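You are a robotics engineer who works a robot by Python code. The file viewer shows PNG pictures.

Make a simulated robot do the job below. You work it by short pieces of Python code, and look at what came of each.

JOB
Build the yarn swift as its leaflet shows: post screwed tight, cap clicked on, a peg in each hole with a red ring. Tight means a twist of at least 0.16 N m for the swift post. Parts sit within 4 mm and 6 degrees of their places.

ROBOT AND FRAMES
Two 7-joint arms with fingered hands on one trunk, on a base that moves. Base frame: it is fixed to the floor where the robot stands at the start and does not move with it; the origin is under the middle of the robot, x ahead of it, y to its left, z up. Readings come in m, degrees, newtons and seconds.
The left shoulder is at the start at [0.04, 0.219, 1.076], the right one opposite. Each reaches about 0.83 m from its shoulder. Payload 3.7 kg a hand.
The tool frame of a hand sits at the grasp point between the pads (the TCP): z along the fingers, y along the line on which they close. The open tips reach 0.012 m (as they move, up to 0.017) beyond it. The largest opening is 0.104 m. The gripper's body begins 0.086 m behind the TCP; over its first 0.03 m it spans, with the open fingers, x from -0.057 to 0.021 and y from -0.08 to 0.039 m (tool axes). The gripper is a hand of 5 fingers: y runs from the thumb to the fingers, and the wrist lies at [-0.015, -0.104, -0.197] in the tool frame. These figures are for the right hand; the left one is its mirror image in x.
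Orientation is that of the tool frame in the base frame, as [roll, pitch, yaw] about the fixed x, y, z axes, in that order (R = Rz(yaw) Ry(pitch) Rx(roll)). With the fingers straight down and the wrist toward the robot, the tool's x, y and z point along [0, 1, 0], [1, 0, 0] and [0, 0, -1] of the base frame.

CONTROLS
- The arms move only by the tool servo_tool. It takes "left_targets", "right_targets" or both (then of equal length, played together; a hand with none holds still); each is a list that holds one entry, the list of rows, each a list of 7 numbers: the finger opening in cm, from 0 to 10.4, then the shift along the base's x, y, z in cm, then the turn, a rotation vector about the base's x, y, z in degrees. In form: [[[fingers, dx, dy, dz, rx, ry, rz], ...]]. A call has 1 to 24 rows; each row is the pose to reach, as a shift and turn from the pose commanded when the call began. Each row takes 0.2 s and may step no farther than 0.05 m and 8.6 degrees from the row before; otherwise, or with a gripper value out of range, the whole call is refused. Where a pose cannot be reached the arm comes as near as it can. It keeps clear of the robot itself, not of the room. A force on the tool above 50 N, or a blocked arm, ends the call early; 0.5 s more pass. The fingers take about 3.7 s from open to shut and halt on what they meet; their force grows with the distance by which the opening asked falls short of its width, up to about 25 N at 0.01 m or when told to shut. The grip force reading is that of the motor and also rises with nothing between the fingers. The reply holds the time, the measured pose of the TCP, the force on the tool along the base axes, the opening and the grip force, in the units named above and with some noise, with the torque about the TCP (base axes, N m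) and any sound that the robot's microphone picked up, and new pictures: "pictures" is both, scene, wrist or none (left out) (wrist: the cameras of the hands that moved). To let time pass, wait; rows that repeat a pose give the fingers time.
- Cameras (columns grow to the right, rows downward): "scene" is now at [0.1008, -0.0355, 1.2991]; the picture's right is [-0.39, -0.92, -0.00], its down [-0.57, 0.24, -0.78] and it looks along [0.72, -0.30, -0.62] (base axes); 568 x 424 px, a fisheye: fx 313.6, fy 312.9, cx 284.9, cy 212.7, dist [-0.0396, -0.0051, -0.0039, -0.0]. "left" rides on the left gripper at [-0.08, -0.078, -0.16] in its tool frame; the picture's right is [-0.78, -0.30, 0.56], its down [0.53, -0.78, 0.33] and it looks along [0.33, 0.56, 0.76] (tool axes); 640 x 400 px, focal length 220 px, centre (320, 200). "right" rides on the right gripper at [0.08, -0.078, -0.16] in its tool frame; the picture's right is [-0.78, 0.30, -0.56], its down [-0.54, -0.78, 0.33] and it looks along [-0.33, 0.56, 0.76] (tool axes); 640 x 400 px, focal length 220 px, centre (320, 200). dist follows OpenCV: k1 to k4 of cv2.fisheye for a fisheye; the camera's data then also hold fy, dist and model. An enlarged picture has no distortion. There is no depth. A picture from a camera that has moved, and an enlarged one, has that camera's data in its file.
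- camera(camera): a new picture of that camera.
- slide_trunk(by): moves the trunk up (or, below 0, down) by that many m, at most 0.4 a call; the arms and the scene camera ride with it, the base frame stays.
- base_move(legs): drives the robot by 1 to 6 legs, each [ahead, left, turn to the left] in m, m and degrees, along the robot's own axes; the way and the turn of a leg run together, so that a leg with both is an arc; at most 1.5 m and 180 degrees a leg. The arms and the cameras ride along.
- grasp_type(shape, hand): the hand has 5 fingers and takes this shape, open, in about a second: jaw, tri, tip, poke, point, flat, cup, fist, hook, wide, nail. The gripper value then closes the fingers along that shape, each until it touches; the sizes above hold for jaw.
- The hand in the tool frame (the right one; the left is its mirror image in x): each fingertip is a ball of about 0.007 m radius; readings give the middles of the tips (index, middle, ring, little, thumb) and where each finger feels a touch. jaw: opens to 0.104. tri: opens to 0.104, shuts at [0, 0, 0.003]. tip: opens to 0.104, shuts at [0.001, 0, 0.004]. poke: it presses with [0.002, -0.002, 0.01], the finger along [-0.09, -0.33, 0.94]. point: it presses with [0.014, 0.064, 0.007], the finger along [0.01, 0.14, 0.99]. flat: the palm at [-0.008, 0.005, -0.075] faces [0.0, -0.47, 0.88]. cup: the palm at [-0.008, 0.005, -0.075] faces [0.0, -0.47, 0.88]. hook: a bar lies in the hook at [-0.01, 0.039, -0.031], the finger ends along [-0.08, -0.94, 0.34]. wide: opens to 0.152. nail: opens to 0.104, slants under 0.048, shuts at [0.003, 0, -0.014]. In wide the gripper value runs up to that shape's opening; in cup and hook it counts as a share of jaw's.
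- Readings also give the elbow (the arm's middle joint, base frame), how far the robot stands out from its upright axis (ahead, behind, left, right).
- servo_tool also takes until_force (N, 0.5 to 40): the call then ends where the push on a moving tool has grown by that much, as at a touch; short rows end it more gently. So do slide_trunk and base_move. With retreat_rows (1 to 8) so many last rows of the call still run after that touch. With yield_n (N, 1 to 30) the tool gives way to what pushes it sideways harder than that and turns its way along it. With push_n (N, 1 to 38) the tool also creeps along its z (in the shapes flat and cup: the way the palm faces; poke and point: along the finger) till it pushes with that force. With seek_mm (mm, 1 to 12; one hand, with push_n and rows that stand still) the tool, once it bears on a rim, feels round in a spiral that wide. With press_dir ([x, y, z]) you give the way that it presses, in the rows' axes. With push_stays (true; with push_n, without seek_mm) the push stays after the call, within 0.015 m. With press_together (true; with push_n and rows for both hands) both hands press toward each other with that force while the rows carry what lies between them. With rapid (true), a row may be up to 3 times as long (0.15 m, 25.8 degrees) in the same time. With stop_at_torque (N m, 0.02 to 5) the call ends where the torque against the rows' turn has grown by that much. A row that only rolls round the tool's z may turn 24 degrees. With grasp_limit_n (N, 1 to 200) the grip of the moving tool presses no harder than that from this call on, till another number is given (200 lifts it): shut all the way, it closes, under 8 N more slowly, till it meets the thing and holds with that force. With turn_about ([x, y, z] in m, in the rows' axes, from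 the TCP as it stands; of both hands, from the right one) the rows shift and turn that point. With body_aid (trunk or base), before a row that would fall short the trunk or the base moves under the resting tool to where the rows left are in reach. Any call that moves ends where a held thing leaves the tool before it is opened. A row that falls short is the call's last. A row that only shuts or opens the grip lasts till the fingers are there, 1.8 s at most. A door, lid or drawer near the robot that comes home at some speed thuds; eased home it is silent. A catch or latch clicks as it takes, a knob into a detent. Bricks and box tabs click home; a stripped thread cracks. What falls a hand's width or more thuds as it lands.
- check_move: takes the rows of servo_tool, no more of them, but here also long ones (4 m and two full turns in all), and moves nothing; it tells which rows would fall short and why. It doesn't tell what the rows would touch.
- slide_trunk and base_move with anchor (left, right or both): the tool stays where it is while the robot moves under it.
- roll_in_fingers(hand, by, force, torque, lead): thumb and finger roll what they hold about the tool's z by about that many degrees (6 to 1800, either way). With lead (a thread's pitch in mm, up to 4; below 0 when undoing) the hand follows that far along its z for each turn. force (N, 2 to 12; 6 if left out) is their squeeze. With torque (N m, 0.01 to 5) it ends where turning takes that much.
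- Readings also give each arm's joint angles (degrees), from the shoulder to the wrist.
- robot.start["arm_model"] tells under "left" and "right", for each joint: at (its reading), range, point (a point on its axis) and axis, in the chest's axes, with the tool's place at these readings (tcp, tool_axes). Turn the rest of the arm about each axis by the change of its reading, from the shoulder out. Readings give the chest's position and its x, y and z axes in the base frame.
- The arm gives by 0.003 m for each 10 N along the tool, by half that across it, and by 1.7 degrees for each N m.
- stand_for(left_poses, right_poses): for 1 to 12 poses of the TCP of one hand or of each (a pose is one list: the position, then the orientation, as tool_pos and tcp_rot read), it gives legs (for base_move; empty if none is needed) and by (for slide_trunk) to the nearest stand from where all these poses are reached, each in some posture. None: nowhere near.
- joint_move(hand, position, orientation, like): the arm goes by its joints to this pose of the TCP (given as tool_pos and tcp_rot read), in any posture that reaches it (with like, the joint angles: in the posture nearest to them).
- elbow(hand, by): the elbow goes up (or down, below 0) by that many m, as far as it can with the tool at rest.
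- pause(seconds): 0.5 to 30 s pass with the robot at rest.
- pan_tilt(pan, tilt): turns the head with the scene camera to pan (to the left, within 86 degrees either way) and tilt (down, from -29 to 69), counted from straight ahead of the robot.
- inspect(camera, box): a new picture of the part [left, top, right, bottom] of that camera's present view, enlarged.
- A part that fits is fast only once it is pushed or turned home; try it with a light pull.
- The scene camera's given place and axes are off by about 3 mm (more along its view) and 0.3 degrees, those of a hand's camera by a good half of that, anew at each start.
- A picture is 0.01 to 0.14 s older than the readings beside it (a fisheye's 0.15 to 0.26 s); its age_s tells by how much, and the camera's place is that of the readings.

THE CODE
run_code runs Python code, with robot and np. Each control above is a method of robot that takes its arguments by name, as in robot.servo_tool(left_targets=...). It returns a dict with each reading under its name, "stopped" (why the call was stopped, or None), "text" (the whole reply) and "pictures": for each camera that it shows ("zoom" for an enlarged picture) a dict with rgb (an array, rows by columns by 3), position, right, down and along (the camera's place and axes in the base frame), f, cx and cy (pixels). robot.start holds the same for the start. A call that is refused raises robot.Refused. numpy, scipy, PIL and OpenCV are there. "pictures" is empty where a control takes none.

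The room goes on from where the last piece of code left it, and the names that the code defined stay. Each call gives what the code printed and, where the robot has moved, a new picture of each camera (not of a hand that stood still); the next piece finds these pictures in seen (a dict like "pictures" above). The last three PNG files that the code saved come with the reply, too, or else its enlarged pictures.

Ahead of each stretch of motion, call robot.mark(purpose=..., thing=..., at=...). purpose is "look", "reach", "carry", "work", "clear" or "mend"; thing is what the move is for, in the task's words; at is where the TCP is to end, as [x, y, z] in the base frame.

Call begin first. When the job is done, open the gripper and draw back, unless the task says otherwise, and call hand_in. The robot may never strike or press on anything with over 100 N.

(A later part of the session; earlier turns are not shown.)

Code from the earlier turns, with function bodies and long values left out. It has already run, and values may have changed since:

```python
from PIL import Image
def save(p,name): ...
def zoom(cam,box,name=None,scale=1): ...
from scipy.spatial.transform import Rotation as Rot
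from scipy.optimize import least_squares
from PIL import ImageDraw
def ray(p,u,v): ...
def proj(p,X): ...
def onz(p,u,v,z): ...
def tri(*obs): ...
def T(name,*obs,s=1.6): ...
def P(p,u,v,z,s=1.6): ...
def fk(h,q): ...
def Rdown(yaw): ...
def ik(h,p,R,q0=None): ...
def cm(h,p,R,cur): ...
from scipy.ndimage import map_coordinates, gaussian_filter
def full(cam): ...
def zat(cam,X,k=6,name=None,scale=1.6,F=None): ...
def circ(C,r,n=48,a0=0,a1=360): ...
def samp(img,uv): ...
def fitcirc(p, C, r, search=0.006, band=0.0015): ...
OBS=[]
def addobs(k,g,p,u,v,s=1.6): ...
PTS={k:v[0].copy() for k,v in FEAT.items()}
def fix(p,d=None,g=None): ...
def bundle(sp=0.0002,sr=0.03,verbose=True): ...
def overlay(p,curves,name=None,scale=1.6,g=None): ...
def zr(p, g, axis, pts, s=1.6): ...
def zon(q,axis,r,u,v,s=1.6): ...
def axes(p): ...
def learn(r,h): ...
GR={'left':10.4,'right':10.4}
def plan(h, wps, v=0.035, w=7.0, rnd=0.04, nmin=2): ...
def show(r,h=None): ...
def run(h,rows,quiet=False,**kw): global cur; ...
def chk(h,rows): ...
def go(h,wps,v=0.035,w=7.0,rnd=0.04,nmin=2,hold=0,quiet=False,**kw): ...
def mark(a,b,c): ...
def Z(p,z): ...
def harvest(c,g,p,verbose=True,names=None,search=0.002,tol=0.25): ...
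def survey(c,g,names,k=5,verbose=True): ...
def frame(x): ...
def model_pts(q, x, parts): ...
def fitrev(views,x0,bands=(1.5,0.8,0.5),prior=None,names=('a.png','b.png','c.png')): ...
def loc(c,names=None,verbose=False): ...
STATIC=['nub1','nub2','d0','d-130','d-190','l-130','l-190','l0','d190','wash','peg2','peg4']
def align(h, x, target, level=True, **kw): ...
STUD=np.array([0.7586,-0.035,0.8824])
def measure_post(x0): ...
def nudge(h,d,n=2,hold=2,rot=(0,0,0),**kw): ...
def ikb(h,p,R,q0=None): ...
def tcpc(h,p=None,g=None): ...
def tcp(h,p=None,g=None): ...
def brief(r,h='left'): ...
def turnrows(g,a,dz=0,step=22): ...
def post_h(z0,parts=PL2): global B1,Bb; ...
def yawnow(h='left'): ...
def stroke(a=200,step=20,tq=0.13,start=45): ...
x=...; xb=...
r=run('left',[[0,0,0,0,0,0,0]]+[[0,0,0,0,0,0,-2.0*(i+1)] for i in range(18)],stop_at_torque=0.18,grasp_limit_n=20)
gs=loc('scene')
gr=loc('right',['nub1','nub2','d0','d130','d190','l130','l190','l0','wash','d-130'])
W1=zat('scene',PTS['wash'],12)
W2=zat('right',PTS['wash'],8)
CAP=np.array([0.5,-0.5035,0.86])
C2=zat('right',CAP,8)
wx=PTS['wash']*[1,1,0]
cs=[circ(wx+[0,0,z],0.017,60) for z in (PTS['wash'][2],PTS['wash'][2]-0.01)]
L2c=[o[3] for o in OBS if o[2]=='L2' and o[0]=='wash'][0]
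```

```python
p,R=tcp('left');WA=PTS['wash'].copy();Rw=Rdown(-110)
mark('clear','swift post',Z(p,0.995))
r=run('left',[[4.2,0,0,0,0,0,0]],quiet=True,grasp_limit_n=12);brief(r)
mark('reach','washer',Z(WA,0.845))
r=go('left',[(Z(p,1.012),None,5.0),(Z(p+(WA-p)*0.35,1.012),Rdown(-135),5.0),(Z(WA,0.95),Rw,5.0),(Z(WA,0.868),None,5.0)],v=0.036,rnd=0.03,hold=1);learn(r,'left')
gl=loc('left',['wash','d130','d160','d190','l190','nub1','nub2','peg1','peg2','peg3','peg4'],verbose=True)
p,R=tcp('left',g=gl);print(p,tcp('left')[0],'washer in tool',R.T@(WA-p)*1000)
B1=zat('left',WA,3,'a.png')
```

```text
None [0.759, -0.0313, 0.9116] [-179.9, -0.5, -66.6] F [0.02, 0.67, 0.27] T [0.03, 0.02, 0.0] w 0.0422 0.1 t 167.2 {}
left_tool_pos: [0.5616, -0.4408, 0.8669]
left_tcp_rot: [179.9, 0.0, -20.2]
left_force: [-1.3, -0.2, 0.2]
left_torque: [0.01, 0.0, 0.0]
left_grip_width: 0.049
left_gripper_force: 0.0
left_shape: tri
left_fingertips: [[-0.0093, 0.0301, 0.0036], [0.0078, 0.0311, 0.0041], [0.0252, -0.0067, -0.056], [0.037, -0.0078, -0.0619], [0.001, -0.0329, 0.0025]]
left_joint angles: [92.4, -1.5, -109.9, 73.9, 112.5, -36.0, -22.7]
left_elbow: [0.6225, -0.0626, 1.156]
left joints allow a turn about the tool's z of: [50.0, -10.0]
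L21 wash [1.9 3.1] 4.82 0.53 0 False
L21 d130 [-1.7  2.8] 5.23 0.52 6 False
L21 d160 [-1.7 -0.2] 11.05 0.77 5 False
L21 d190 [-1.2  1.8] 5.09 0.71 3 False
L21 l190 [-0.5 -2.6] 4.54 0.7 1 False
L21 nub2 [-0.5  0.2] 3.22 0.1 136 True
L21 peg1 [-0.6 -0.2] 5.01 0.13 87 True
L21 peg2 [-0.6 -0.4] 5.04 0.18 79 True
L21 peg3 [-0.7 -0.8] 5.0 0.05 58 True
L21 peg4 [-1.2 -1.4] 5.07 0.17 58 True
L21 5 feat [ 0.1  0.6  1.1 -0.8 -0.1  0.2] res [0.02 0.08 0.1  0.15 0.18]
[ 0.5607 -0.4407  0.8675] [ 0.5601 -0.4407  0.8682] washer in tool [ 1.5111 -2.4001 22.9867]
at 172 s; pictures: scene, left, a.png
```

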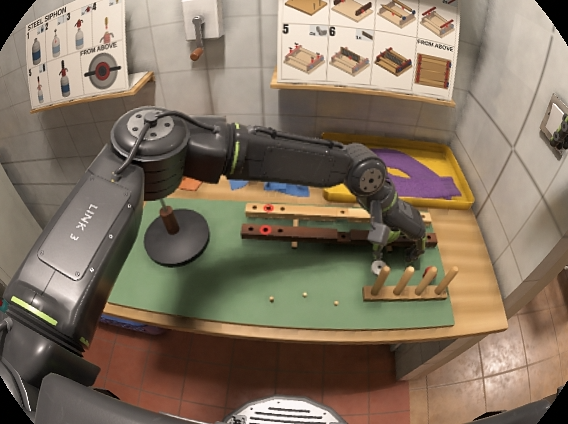

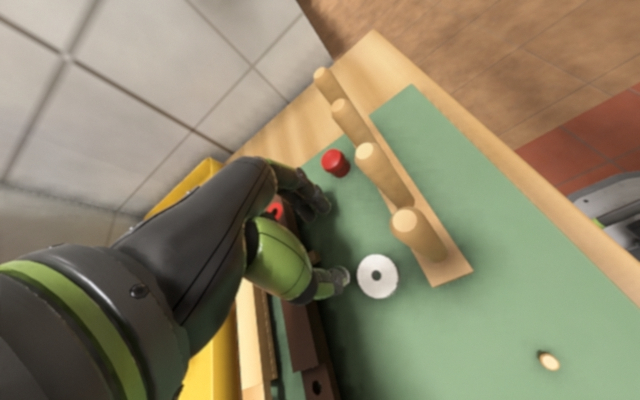

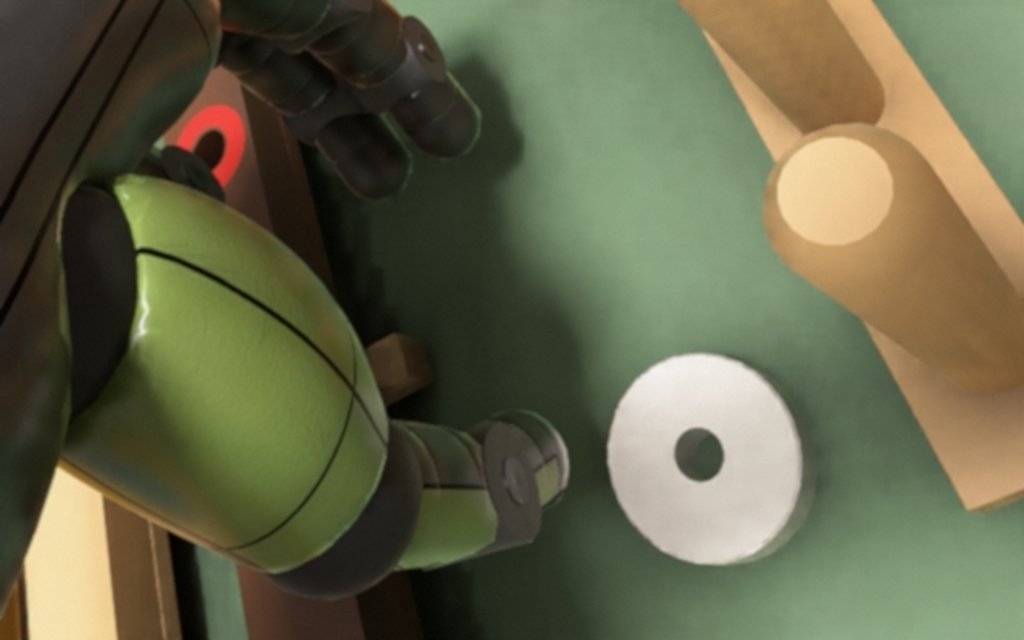

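```python
w1=P(fix(B1,g=gl),699,454,WA[2]);print(w1,(w1-WA)*1000)
STATIC.remove('wash')
gs=loc('scene',['nub1','nub2','d0','d-130','d-190','l-130','l-190','l0','d190','l190','peg2','peg3','peg4'],verbose=True)
zat('scene',WA,4,'a.png');zat('right',WA,3,'b.png')
print(r['text'])
```

```text
[ 0.5543 -0.3961  0.8445] [-8.5404 42.8381  0.    ]
S22 nub1 [ 0.8 -0.2] 3.41 0.13 119 True
S22 nub2 [ 0.9 -0.3] 3.4 0.19 102 True
S22 d0 [ 1.1 -0.7] 4.46 0.33 50 False
S22 d-130 [ 1.2 -0.4] 5.3 0.09 130 True
S22 d-190 [ 1.  -0.4] 5.32 0.06 144 True
S22 l-130 [ 1.3 -0.4] 5.33 0.03 230 True
S22 l-190 [ 1.1 -0.5] 5.33 0.04 237 True
S22 l0 [ 1.1 -0.6] 4.57 0.2 228 True
S22 d190 [ 0.7 -0.7] 5.32 0.1 136 True
S22 l190 [ 0.8 -1.1] 5.05 0.5 139 False
S22 peg2 [ 0.6 -0.5] 5.06 0.31 77 False
S22 peg3 [ 0.6 -0.6] 4.98 0.08 72 True
S22 peg4 [ 0.6 -0.6] 4.98 0.06 60 True
S22 10 feat [ 0.3  0.6  0.2 -0.5 -0.3 -0.2] res [0.1  0.16 0.11 0.16 0.13 0.11 0.04 0.07 0.09 0.03]
time_s: 171.7
left_tool_pos: [0.5616, -0.4408, 0.8669]
left_tcp_rot: [179.9, 0.0, -20.2]
left_force: [-1.3, -0.2, 0.2]
left_torque: [0.01, 0.0, 0.0]
left_grip_width: 0.049
left_gripper_force: 0.0
left_shape: tri
left_fingertips: [[-0.0093, 0.0301, 0.0036], [0.0078, 0.0311, 0.0041], [0.0252, -0.0067, -0.056], [0.037, -0.0078, -0.0619], [0.001, -0.0329, 0.0025]]
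left_joint angles: [92.4, -1.5, -109.9, 73.9, 112.5, -36.0, -22.7]
left_elbow: [0.6225, -0.0626, 1.156]
right_tool_pos: [0.4082, -0.576, 1.1996]
right_tcp_rot: [-179.9, -0.1, 67.3]
right_force: [1.0, 0.8, 0.0]
right_torque: [0.02, 0.02, -0.01]
right_grip_width: 0.1038
right_gripper_force: 0.0
right_shape: jaw
right_fingertips: [[0.0061, 0.0584, 0.0032], [-0.0114, 0.0589, 0.004], [-0.0285, 0.0594, -0.0001], [-0.0436, 0.058, -0.0184], [0.0001, -0.0591, 0.0027]]
right_joint angles: [17.1, 112.3, 21.1, 115.1, 109.0, -81.1, 31.5]
right_elbow: [0.0413, -0.5839, 1.2745]
left joints allow a turn about the tool's z of: [50.0, -10.0]
trunk travel left (down, up): [-0.385, 0.086]
robot x, y, heading: [0.2177, -0.1056, -22.7]
stands out: [0.509, 0.353, 0.275, 0.589]
chest position: [0.221, -0.1074, 1.1494]
chest axes: [[0.9222, -0.3866, -0.0014], [0.3866, 0.9222, 0.0024], [0.0004, -0.0027, 1.0]]
head pan, tilt: [5.1, 48.1]
at 172 s; pictures: a.png, b.png
```

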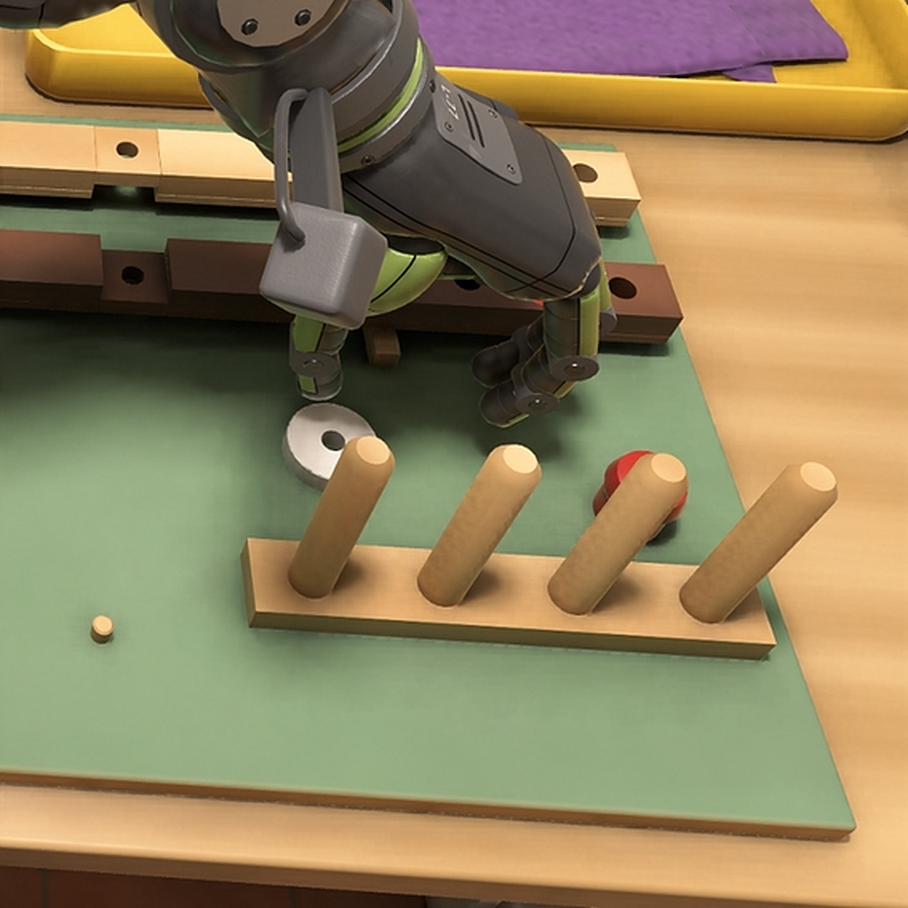

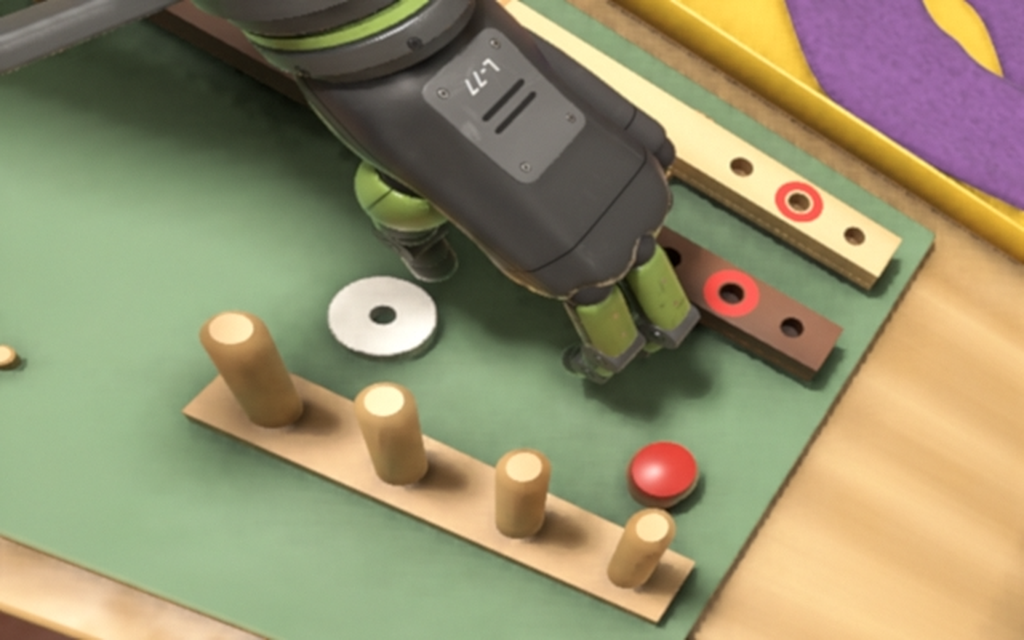

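```python
o=fitcirc(fix(B1,g=gl),w1,0.0044,search=0.001);print(o);WA=o[0]
# cap seen close from here
Cl=zat('left',CAP,6);Cl_g=gl
mark('mend','washer',Z(WA,0.845))
def gov(h,g,wps,**kw):
    off=tcp(h)[0]-tcp(h,g=g)[0]
    return go(h,[(np.array(p)+off,R,gr) for p,R,gr in wps],**kw)
r=gov('left',gl,[(Z(WA,0.866)+Rw@[0,0.0007,0],Rw,5.0),(Z(WA,0.859)+Rw@[0,0.0007,0],Rw,5.0)],v=0.015,rnd=0.005,hold=1,quiet=True);brief(r);learn(r,'left')
B1=zat('left',WA,3,'a.png');p,R=tcp('left')
o=fitcirc(fix(B1),WA,0.0044,search=0.005);print(o,'in tool',R.T@(o[0]-p)*1000)
```

```text
(array([ 0.5544, -0.3962,  0.8445]), np.float64(0.004301827110920939), np.float64(0.017490282176366168), np.float64(223.93785871750794))
None [0.5578, -0.3965, 0.8598] [179.8, 0.0, -20.2] F [-0.3, 0.2, -0.1] T [0.02, 0.0, 0.0] w 0.049 0.1 t 173.5 {}
(array([ 0.5534, -0.4014,  0.8445]), np.float64(0.004200044283317714), np.float64(0.5569141284642652), np.float64(3.988109803719517)) in tool [ 0.1796  3.7749 15.0353]
at 173 s; pictures: scene, left, a.png
```

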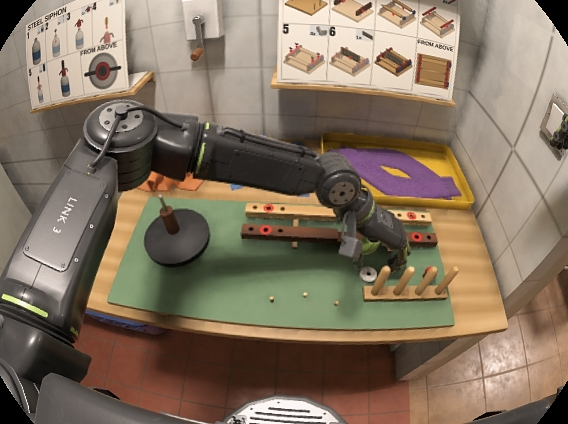

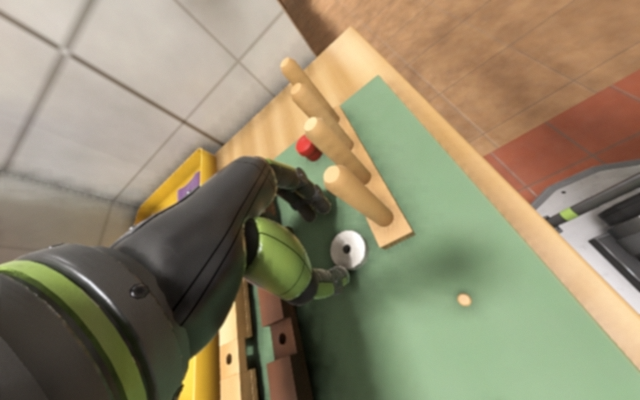

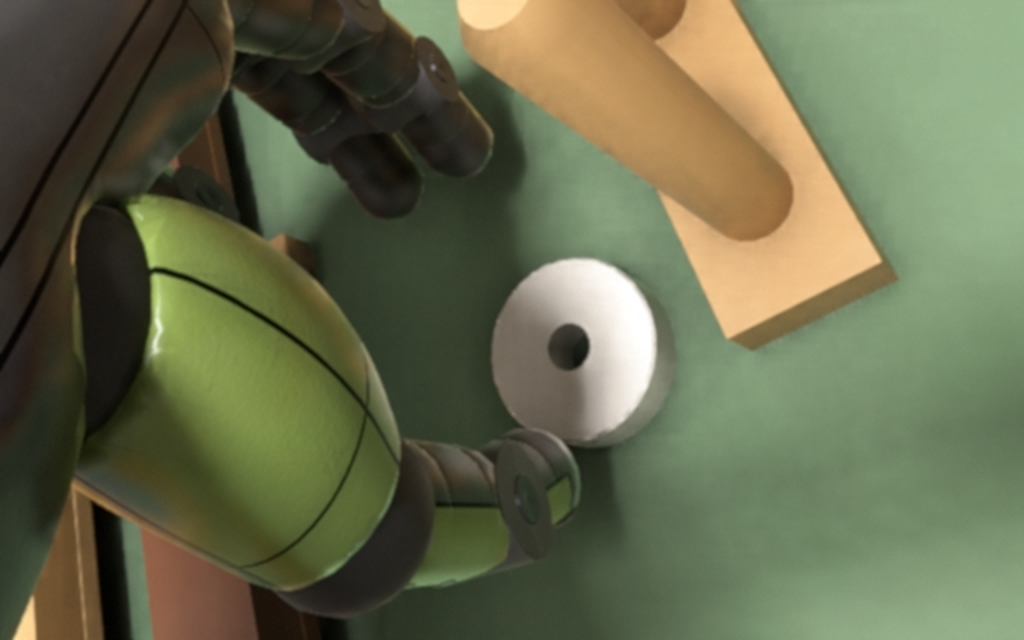

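```python
gs=loc('scene',['nub1','nub2','d-130','d-190','l-130','l-190','d190','peg2','peg3','peg4'])
gl=loc('left',['nub1','nub2','peg1','peg2','peg3','peg4','d0','l0'],verbose=True)
w2=P(fix(B1,g=gl),569,346,WA[2]);print(w2,(w2-WA)*1000)
print(tcp('left',g=gl)[0],tcp('left')[0])
W1=zat('scene',w2,7);W2=zat('right',w2,4)
cs=[circ(w2,0.017),circ(WA,0.017)]
overlay(W1,cs,'a.png',g=gs);overlay(W2,cs,'b.png');overlay(B1,cs,'c.png',g=gl);
```

```text
S23 10 feat [-0.1  0.5  0.2 -0.5 -0.2 -0.3] res [0.11 0.18 0.06 0.12 0.17 0.06 0.06 0.08 0.09 0.06]
L24 nub2 [-1.6 -0.4] 3.31 0.18 135 True
L24 peg1 [-1.7  1. ] 4.9 0.06 93 True
L24 peg2 [-1.5  1.9] 4.89 0.05 58 True
L24 peg3 [-1.2  2.6] 4.9 0.03 54 True
L24 peg4 [-1.4  2.9] 4.92 0.03 57 True
L24 d0 [-2.6 -0.1] 4.48 0.29 96 False
L24 l0 [-3.5  0.1] 4.49 0.05 213 True
L24 6 feat [-2.8  1.2 -2.  -1.1 -0.1 -1. ] res [0.06 0.06 0.07 0.16 0.17 0.02]
[ 0.5519 -0.3845  0.8445] [-2.4823 11.7243  0.    ]
[ 0.5563 -0.3973  0.8611] [ 0.5546 -0.3978  0.8596]
at 173 s; pictures: a.png, b.png, c.png
```

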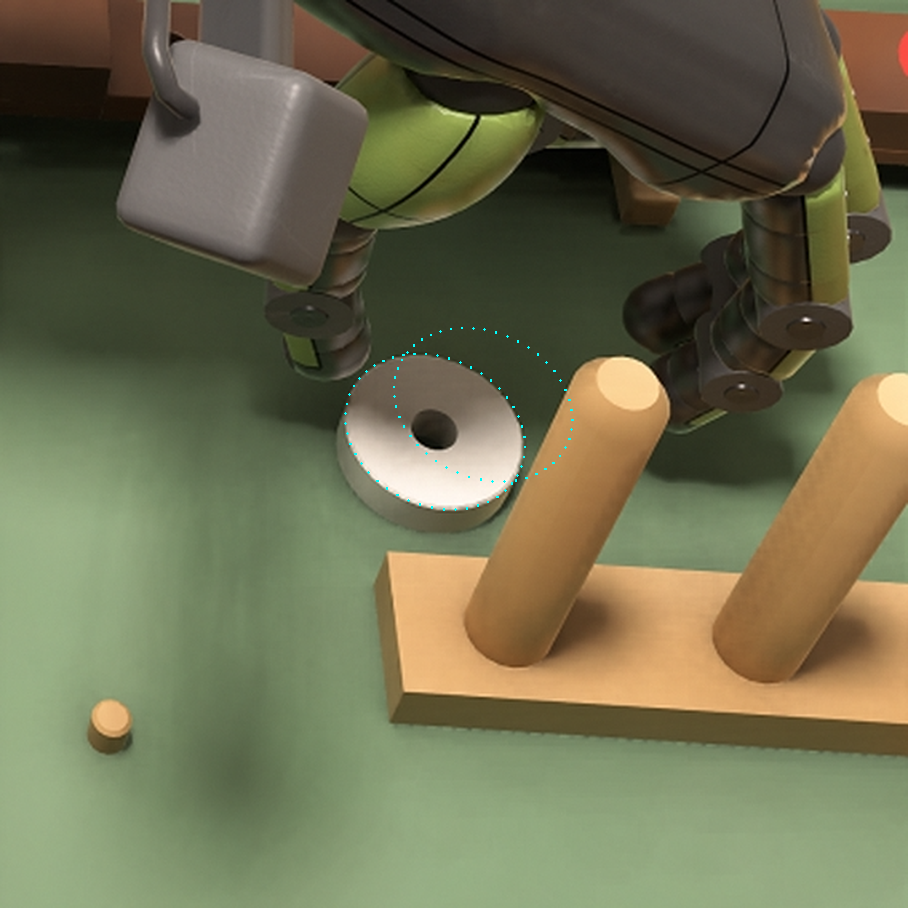

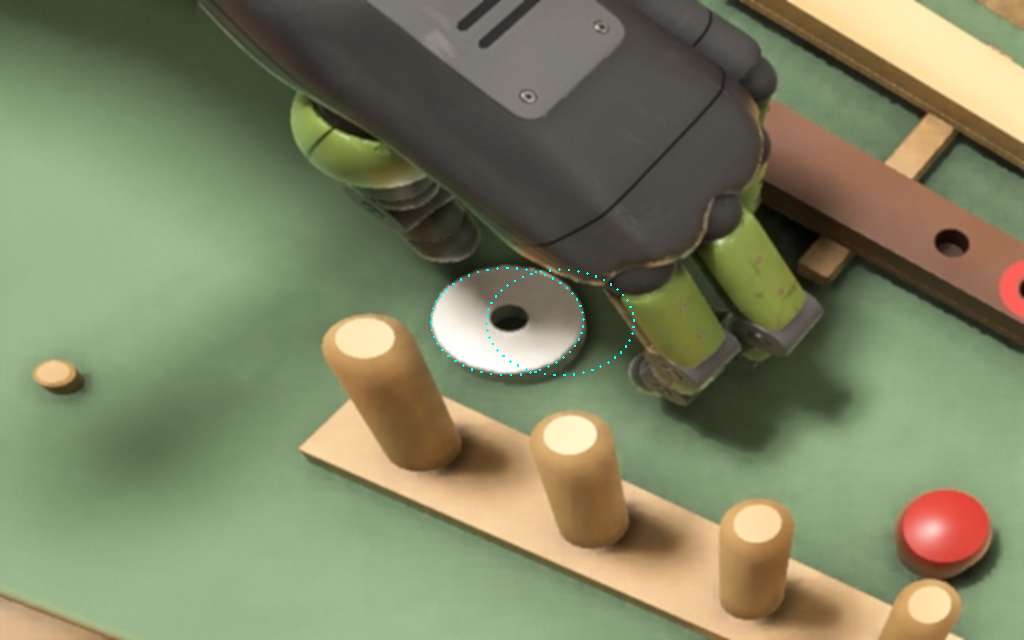

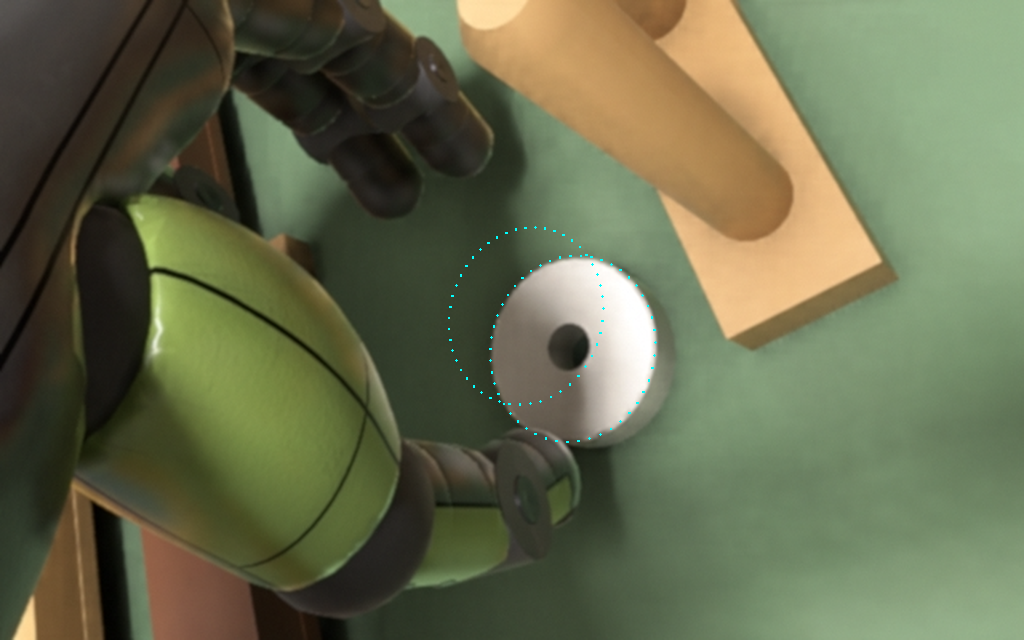

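```python
WA=fitcirc(fix(B1,g=gl),w2,0.0044,search=0.001)[0]
mark('mend','washer',Z(WA,0.845))
r=gov('left',gl,[(Z(WA,0.859)+Rw@[0,0.0007,0],Rw,5.0)],v=0.015,hold=1,quiet=True);brief(r);learn(r,'left')
B1=zat('left',WA,3,'a.png');p,R=tcp('left')
o=fitcirc(fix(B1),WA,0.0044,search=0.005);print(o,'in tool',R.T@(o[0]-p)*1000)
gl=loc('left',['nub1','nub2','peg1','peg2','peg3','peg4','d0','l0'])
o=fitcirc(fix(B1,g=gl),WA,0.0044,search=0.005);p,R=tcp('left',g=gl);print(o,(o[0]-WA)*1000,'in tool',R.T@(o[0]-p)*1000)
```

```text
None [0.5539, -0.3843, 0.8566] [-179.7, -0.2, -19.7] F [0.4, -0.2, -0.7] T [0.0, -0.02, -0.01] w 0.049 0.1 t 174.4 {}
(array([ 0.5498, -0.3842,  0.8445]), np.float64(0.004183742015133188), np.float64(0.032985941490801036), np.float64(107.18368411856771)) in tool [-0.4387 -1.7841 12.0105]
L25 7 feat [-2.8  1.6 -1.3 -0.4 -0.2 -0.4] res [0.09 0.07 0.08 0.19 0.1  0.1  0.02]
(array([ 0.552 , -0.3847,  0.8445]), np.float64(0.004213516588156639), np.float64(0.03301168105917735), np.float64(108.54890948706405)) [-0.0837 -0.0942  0.    ] in tool [ 0.1133 -1.2427 13.2311]
at 174 s; pictures: scene, left, a.png
```

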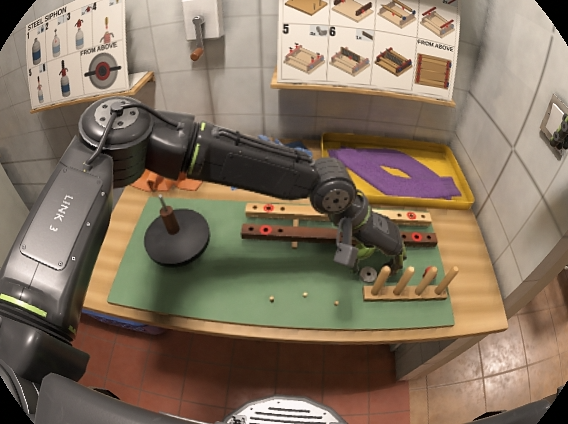

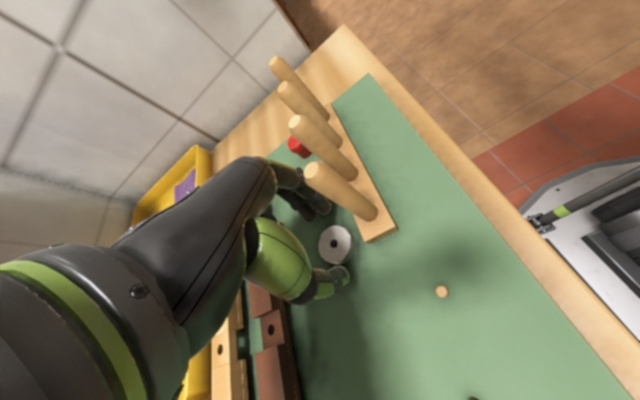

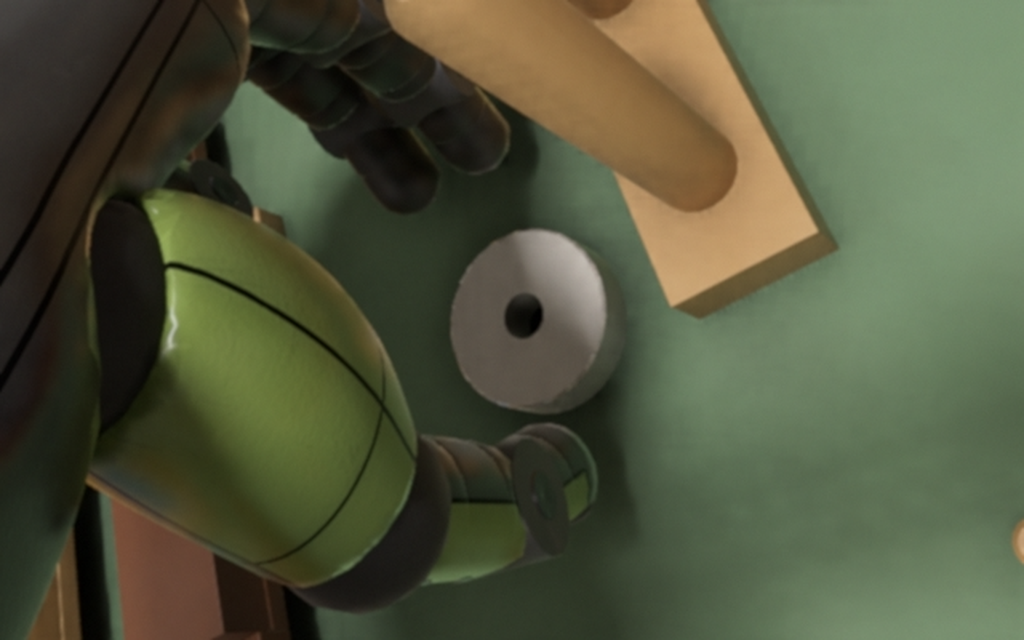

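```python
mark('reach','washer',Z(WA,0.845))
rows=[[max(4.0,5-0.25*(i+1)),0,0,-0.2*(i+1),0,0,0] for i in range(9)]
r=run('left',rows,until_force=2.5,quiet=True);brief(r)
r=run('left',[[0,0,0,0,0,0,0]]*2,grasp_limit_n=8);learn(r,'left')
B1=zat('left',WA,4,'a.png');W1=zat('scene',WA,8,'b.png')
```

```text
left_tool_pos: [0.5538, -0.3845, 0.8439]
left_tcp_rot: [-179.7, -0.1, -19.7]
left_force: [-0.4, 0.5, 0.6]
left_torque: [0.0, 0.01, -0.02]
left_grip_width: 0.0407
left_gripper_force: 0.1
left_shape: tri
left_fingertips: [[-0.0084, 0.0268, 0.0029], [0.0094, 0.0272, 0.0045], [0.025, -0.0073, -0.0543], [0.037, -0.0078, -0.0619], [-0.0002, -0.027, 0.0033]]
left_joint angles: [94.4, 6.2, -115.6, 88.5, 104.0, -28.7, -13.0]
left_elbow: [0.6414, -0.0264, 1.1653]
left joints allow a turn about the tool's z of: [80.0, 0.0]
stopped in row 9 (left hand): the force on the tool changed by as much as was asked; the commanded pose now lies on the row's line, as far along as the tool got
stopped in row 9 (left hand): the force on the tool changed by as much as was asked; the commanded pose now lies on the row's line, as far along as the tool got [0.5538, -0.3845, 0.8439] [-179.7, -0.1, -19.7] F [-0.4, 0.5, 0.6] T [0.0, 0.01, -0.02] w 0.0407 0.1 t 176.7 {}
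left_tool_pos: [0.5518, -0.3838, 0.8451]
left_tcp_rot: [-179.7, -0.1, -19.7]
left_force: [0.2, 0.8, -0.6]
left_mean force: [-0.03, -0.08, 0.23]
left_torque: [0.02, -0.02, 0.01]
left_grip_width: 0.0275
left_gripper_force: 4.7
left_shape: tri
left_fingertips: [[-0.0083, 0.0204, 0.0039], [0.0084, 0.0188, 0.0046], [0.0258, -0.0082, -0.0622], [0.0351, -0.0077, -0.0662], [-0.0001, -0.0211, 0.0036]]
left_touch: [[-0.0068, 0.0155, 0.0047], [0.0062, 0.015, 0.0034], -, -, [-0.0016, -0.0157, 0.0034]]
left_joint angles: [94.5, 6.4, -115.7, 88.7, 103.9, -28.7, -12.9]
left_elbow: [0.6379, -0.0239, 1.164]
left joints allow a turn about the tool's z of: [80.0, 0.0]
at 178 s; pictures: scene, left, a.png, b.png
```

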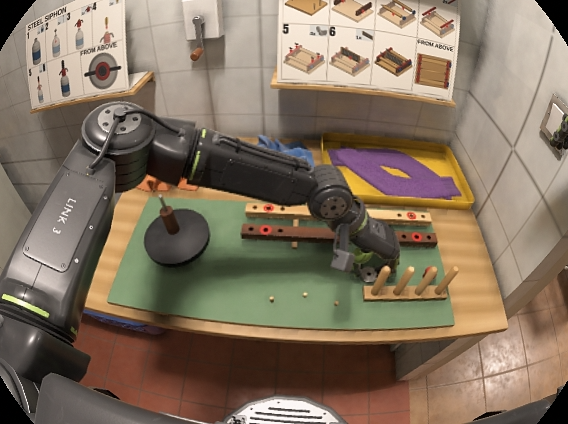

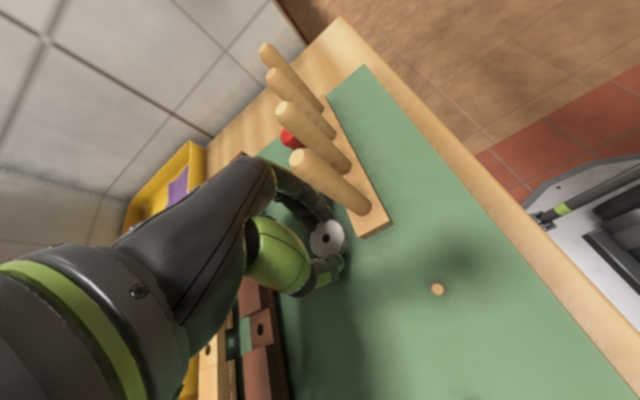

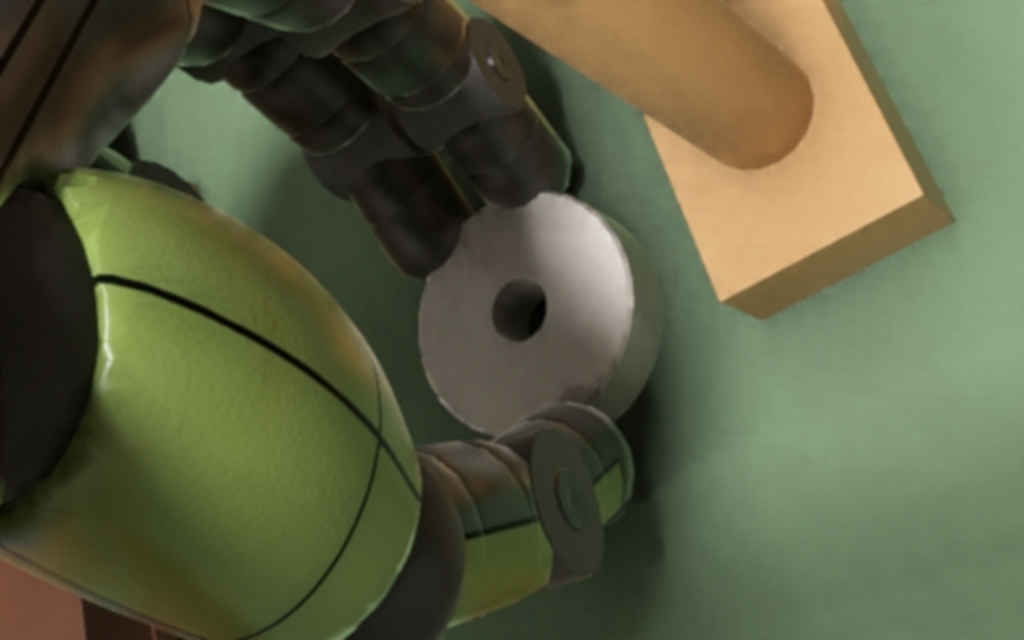

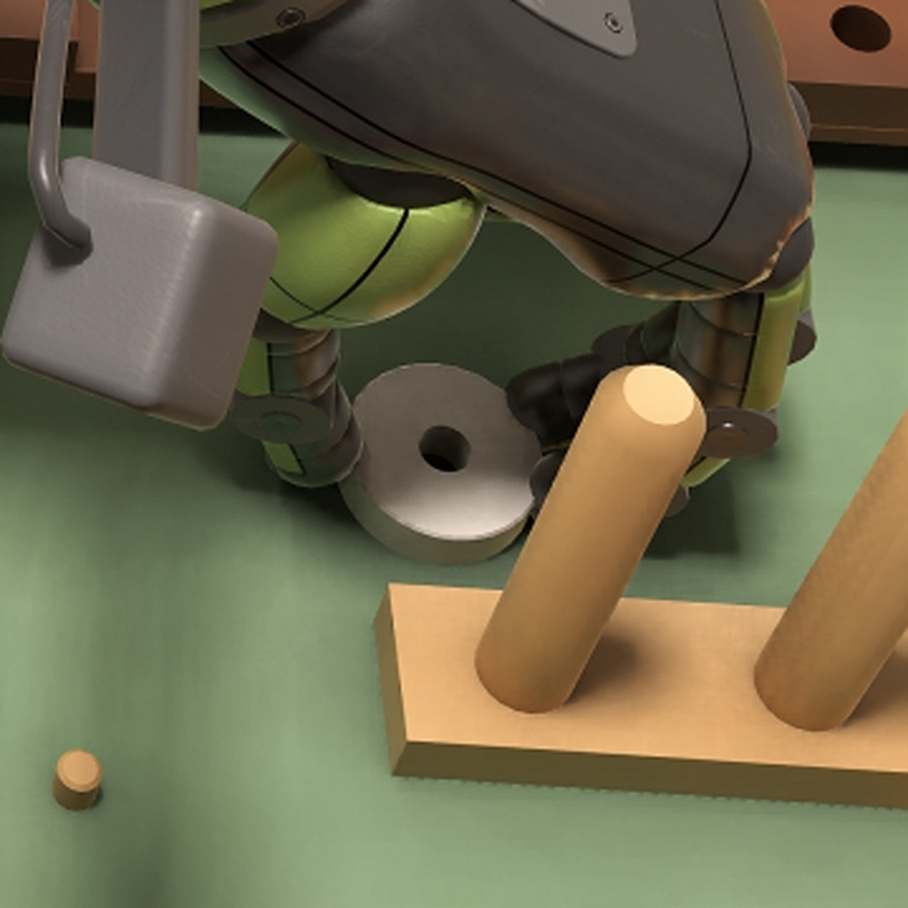

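```python
gs=loc('scene',['nub1','nub2','d-130','d-190','l-130','l-190','d190','peg2','peg3','peg4'])
Bs=zat('scene',STUD-[0,0,0.02],6);B2=zat('scene',Z(STUD,0.93),7)
xb=fitrev([(Bs,gs,[('c',0,.0747,-150,150)])],[*Z(STUD,0.8501),0,0],bands=(4,2,1,.5),prior=[1,1,1e-5,1e-4,1e-4],names=())
PS3=[('c',0,.014,-80,80),('s',0.003,0.055,.014,(1,-1)),('c',.06,.014,-140,140),('s',.085,.099,.004,(1,-1)),('c',.102,.003,-180,170)]
x=fitrev([(B2,gs,PS3)],[*Z(xb,0.866),0,0],prior=[1e-4,1e-4,1,1e-3,1e-3],names=('c.png',))
PIN=Z(xb,x[2]+0.102);STUD=Z(xb,0.8824);print(PIN)
p,R=tcp('left')
mark('carry','washer',Z(PIN,0.937))
r=go('left',[(p+[0.002,0,0.024],None,0)],v=0.008,quiet=True);brief(r)
assert r['left_grip_width']>0.02
r=go('left',[(p+[0.01,0,0.09],None,0),(Z(p+(PIN-p)*0.55,1.0),None,0),(Z(PIN,1.003),Rdown(-105),0),(Z(PIN,0.988),None,0)],v=0.03,hold=1);learn(r,'left')
```

```text
S26 10 feat [ 0.2  0.5  0.2 -0.5 -0.3 -0.3] res [0.12 0.3  0.05 0.13 0.18 0.07 0.05 0.09 0.08 0.06]
fit [ 0.7584 -0.0348  0.8501] tilt [ 0. -0.] med 0.058 rms 0.092
fit [ 0.7607 -0.0343  0.8642] tilt [ 0.02 -0.04] med 0.071 rms 0.231
[ 0.7584 -0.0348  0.9662]
None [0.5556, -0.3841, 0.8674] [-179.7, -0.1, -19.7] F [-0.7, 0.3, 0.2] T [-0.01, -0.01, -0.05] w 0.0286 5.3 t 179.8 {}
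left_tool_pos: [0.7595, -0.032, 0.9876]
left_tcp_rot: [179.8, -0.4, -15.2]
left_force: [0.6, 0.0, 0.3]
left_torque: [-0.03, 0.02, -0.01]
left_grip_width: 0.0278
left_gripper_force: 7.0
left_shape: tri
left_fingertips: [[-0.0097, 0.0206, 0.0044], [0.0088, 0.0197, 0.0042], [0.0248, -0.0034, -0.065], [0.0365, -0.0058, -0.07], [-0.0005, -0.0216, 0.0029]]
left_touch: [[-0.0064, 0.0163, 0.0039], [0.0059, 0.0146, 0.0041], -, -, [-0.002, -0.0148, 0.0036]]
left_joint angles: [103.4, 63.2, -101.5, 89.9, 128.0, -70.5, -61.7]
left_elbow: [0.5921, 0.2734, 1.1814]
left joints allow a turn about the tool's z of: [120.0, -210.0]
at 184 s; pictures: scene, left, c.png
```

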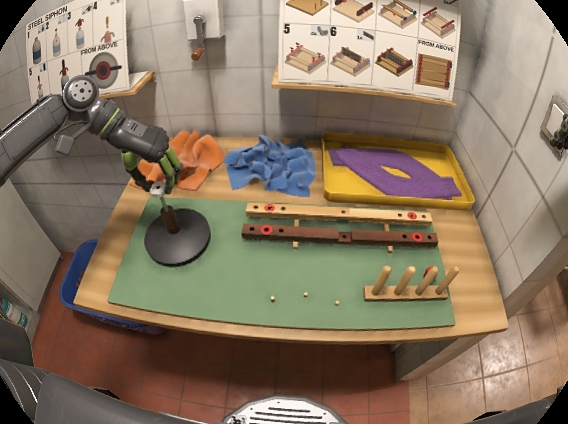

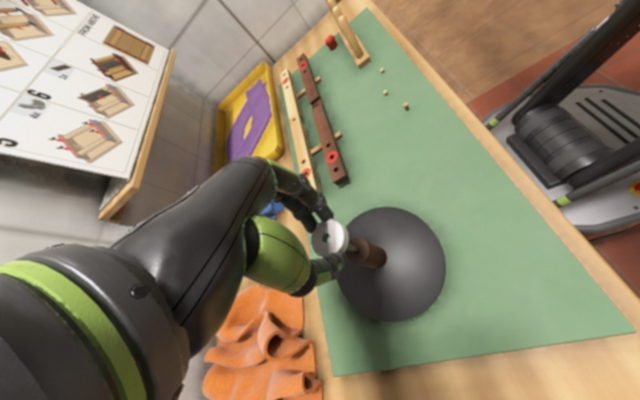

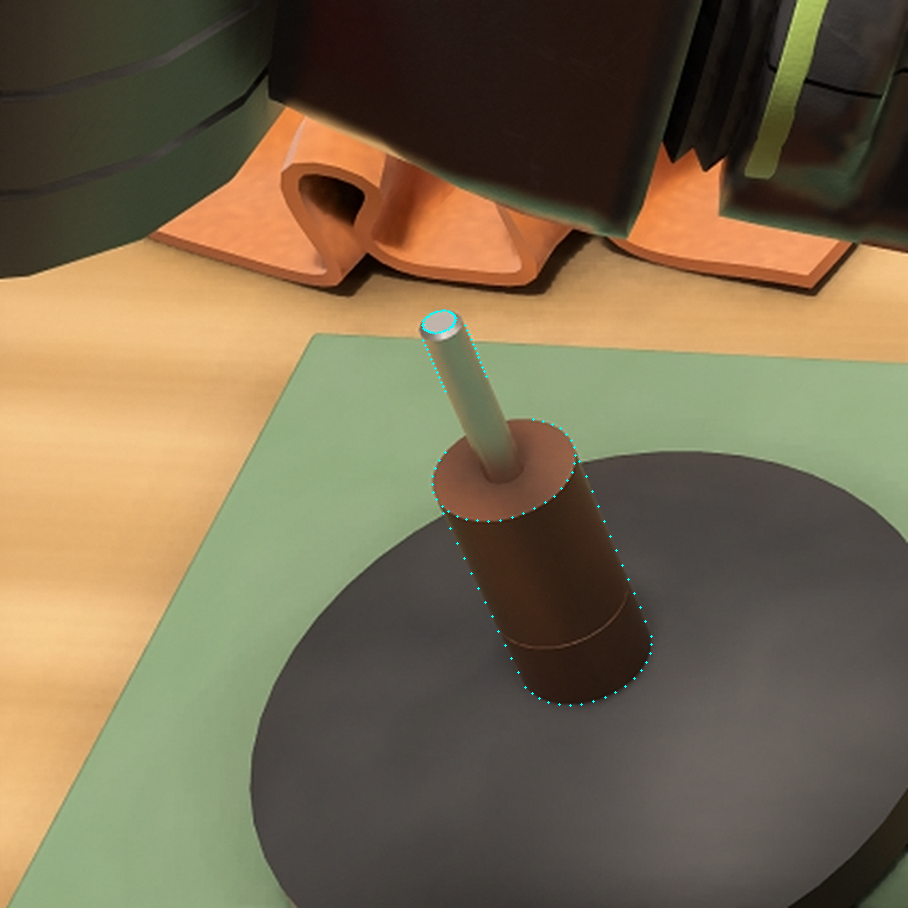

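```python
def rob(r,c=0.1): return np.sign(r)*c*np.sqrt(2*(np.sqrt(1+(r/c)**2)-1))
def fitrev(views,x0,bands=(1.5,0.8,0.5),prior=None,names=('a.png','b.png','c.png')):
    x=np.array(x0,float);Q=[(fix(p,g=g),gaussian_filter(np.sqrt(p['rgb'].astype(float)),(0.8,0.8,0)),parts) for p,g,parts in views]
    for b in bands:
        E=[]
        for q,img,parts in Q:
            uv,n,k=model_pts(q,x,parts);e=[];wt=[]
            for a,m,kk in zip(uv,n,k):
                s=np.linspace(-b,b,41)*kk;gr=np.linalg.norm(np.gradient(samp(img,a+np.outer(s,m)),s,axis=0),axis=1);j=gr.argmax();w=np.maximum(gr-0.7*gr[j],0)*(abs(s-s[j])<3)
                e.append(a+m*(w@s)/(w.sum()+1e-12));wt.append(min(1,gr[j]/0.3)*(0<j<40))
            E.append((np.array(e),np.array(wt)))
        def f(x):
            o=[]
            for (q,img,parts),(e,wt) in zip(Q,E):
                uv,n,k=model_pts(q,x,parts);o.append(rob(((uv-e)*n).sum(1)/k)*wt)
            if prior is not None: o.append((x-np.array(x0))/np.array(prior)*0.5)
            return np.concatenate(o)
        so=least_squares(f,x,x_scale=[1e-3]*3+[0.02]*2,diff_step=1e-6);x=so.x
    print('fit',x[:3],'tilt',np.degrees(x[3:]).round(2),'med',np.median(abs(so.fun)).round(3),'used',[round(float((e[1]>0).mean()),2) for e in E])
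    for (q,img,parts),nm in zip(Q,names):
        im=Image.fromarray(q['rgb']).resize((int(q['rgb'].shape[1]*1.6),int(q['rgb'].shape[0]*1.6)),Image.LANCZOS);d=ImageDraw.Draw(im)
        for u,v in (model_pts(q,x,parts)[0]+.5)*1.6-.5: d.ellipse([u-1,v-1,u+1,v+1],fill=(0,255,255))
        im.save(nm)
    return x
POSTP=[('c',0,.014,-80,80),('s',0.003,0.055,.014,(1,-1)),('c',.06,.014,-90,90),('s',.063,.075,.004,(1,-1))]
UP=[1,1,1,1e-4,1e-4]
def meas_w(z):
    global gl,gs,B1,B2
    gl=loc('left');gs=loc('scene')
    B1=zat('left',Z(PIN,0.94),3.5);B2=zat('scene',Z(PIN,0.935),7)
    xp=fitrev([(B1,gl,POSTP),(B2,gs,POSTP+[('s',.075,.09,.004,(1,-1))])],[*Z(PIN,0.866),0,0],bands=(2.5,1.5,.8,.5),prior=UP,names=())
    p,R=tcp('left',g=gl)
    xw=fitrev([(B1,gl,[('c',0,.0044,-180,170),('c',0,.017,-30,90),('c',-.01,.017,-20,80)]),(B2,gs,[('c',0,.0044,-180,170),('c',0,.017,-90,20),('c',-.01,.017,-80,20)])],[*(p+R@[0,-0.0005,0.001]),0,0],bands=(2.5,1.5,.8,.5))
    print('off',(xw[:3]-xp[:3]-[0,0,0.102+0.01])*1000);return xw,xp
xw,xp=meas_w(0.987)
```

```text
L27 8 feat [ 0.6 -1.  -0.4  0.7  0.2 -0.7] res [0.01 0.17 0.04 0.03 0.03 0.   0.03 0.13]
S28 11 feat [ 0.2  0.5  0.3 -0.5 -0.2 -0.4] res [0.05 0.07 0.06 0.08 0.17 0.1  0.04 0.03 0.03 0.09 0.05]
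fit [ 0.7584 -0.0348  0.8665] tilt [-0. -0.] med 0.089 used [0.88, 0.94]
fit [ 0.7576 -0.0352  0.9888] tilt [-1.26 -2.22] med 0.086 used [0.95, 0.92]
off [-0.7946 -0.4449 10.383 ]
at 184 s; pictures: a.png, b.png
```

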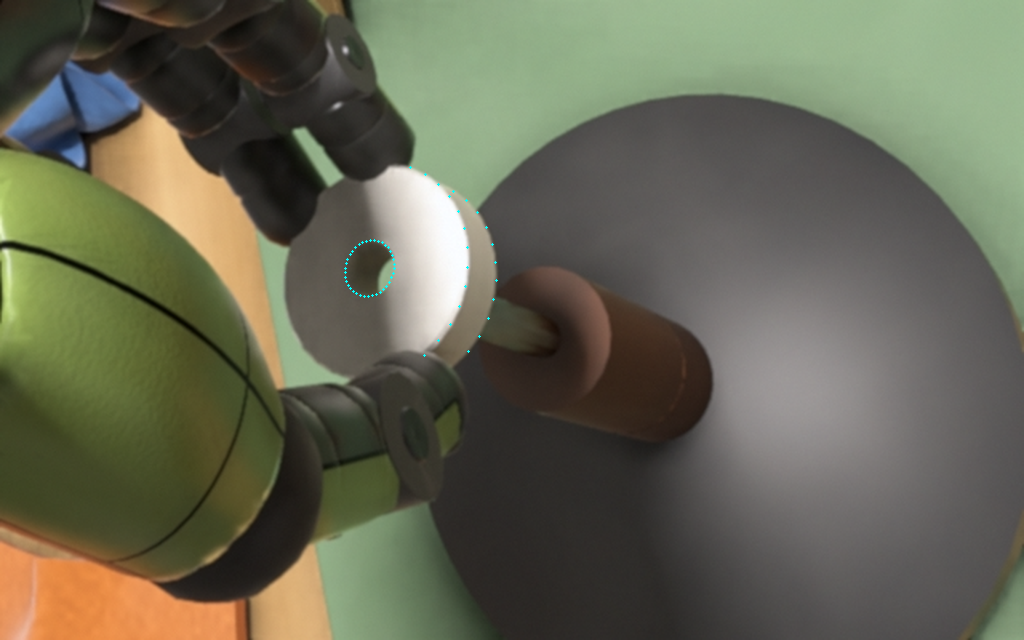

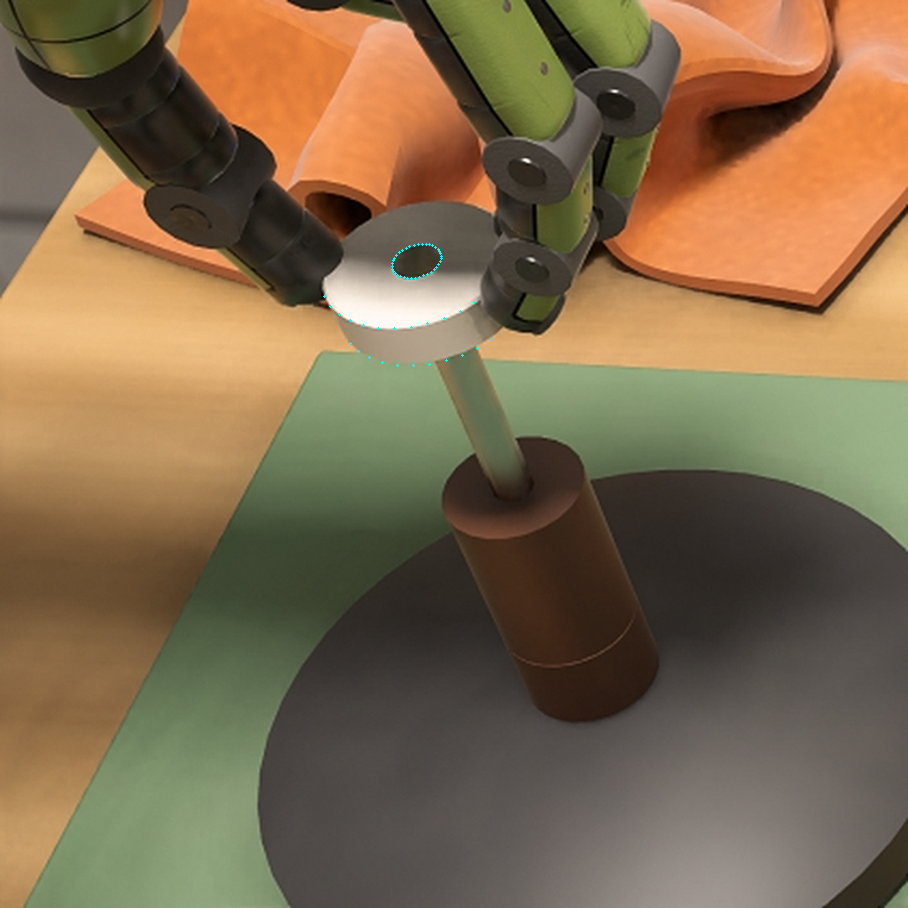

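```python
PIN=Z(xp,xp[2]+0.102)
def insert_rows(h,x,target_xy,zs,ncorr=3,level=1.0,extra_rot=(0,0,0)):
    # part frame x; correct tilt and xy over the first rows, zs = descents in mm
    p,R=tcp(h,g=gl);rv=-np.array([x[3],x[4],0])*level+np.radians(extra_rot);rows=[]
    for i,z in enumerate(zs):
        s=min(1,(i+1)/ncorr);dR=Rot.from_rotvec(rv*s).as_matrix()
        d=(dR-np.eye(3))@(p-x[:3])+s*np.r_[np.array(target_xy[:2])-x[:2],0]+[0,0,-z/1000]
        rows.append([GR[h],*map(float,d*100),*map(float,np.degrees(rv*s))])
    return rows
rows=insert_rows('left',xw,PIN,[3,6,8,10,12,14,17,21,25,30,35,40,44,48,51,53,55,57])
r=run('left',rows,until_force=3);learn(r,'left')
B2=zat('scene',Z(PIN,0.935),7,'b.png')
```

```text
left_tool_pos: [0.7607, -0.0324, 0.9353]
left_tcp_rot: [-179.4, 2.3, -15.1]
left_force: [0.9, 1.4, 1.1]
left_torque: [0.02, -0.01, 0.0]
left_grip_width: 0.027
left_gripper_force: 8.1
left_shape: tri
left_fingertips: [[-0.0083, 0.0192, 0.002], [0.0091, 0.0187, 0.0037], [0.0248, -0.0034, -0.065], [0.0365, -0.0058, -0.07], [-0.0005, -0.0216, 0.0029]]
left_touch: [[-0.0067, 0.0161, 0.0037], [0.0059, 0.0141, 0.0042], -, -, [-0.0013, -0.0147, 0.0023]]
left_joint angles: [96.6, 61.6, -102.5, 87.8, 127.4, -66.9, -64.9]
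left_elbow: [0.6013, 0.2645, 1.1653]
left joints allow a turn about the tool's z of: [120.0, -210.0]
stopped in row 18 (left hand): the force on the tool changed by as much as was asked; the commanded pose now lies on the row's line, as far along as the tool got
at 189 s; pictures: scene, left, b.png
```

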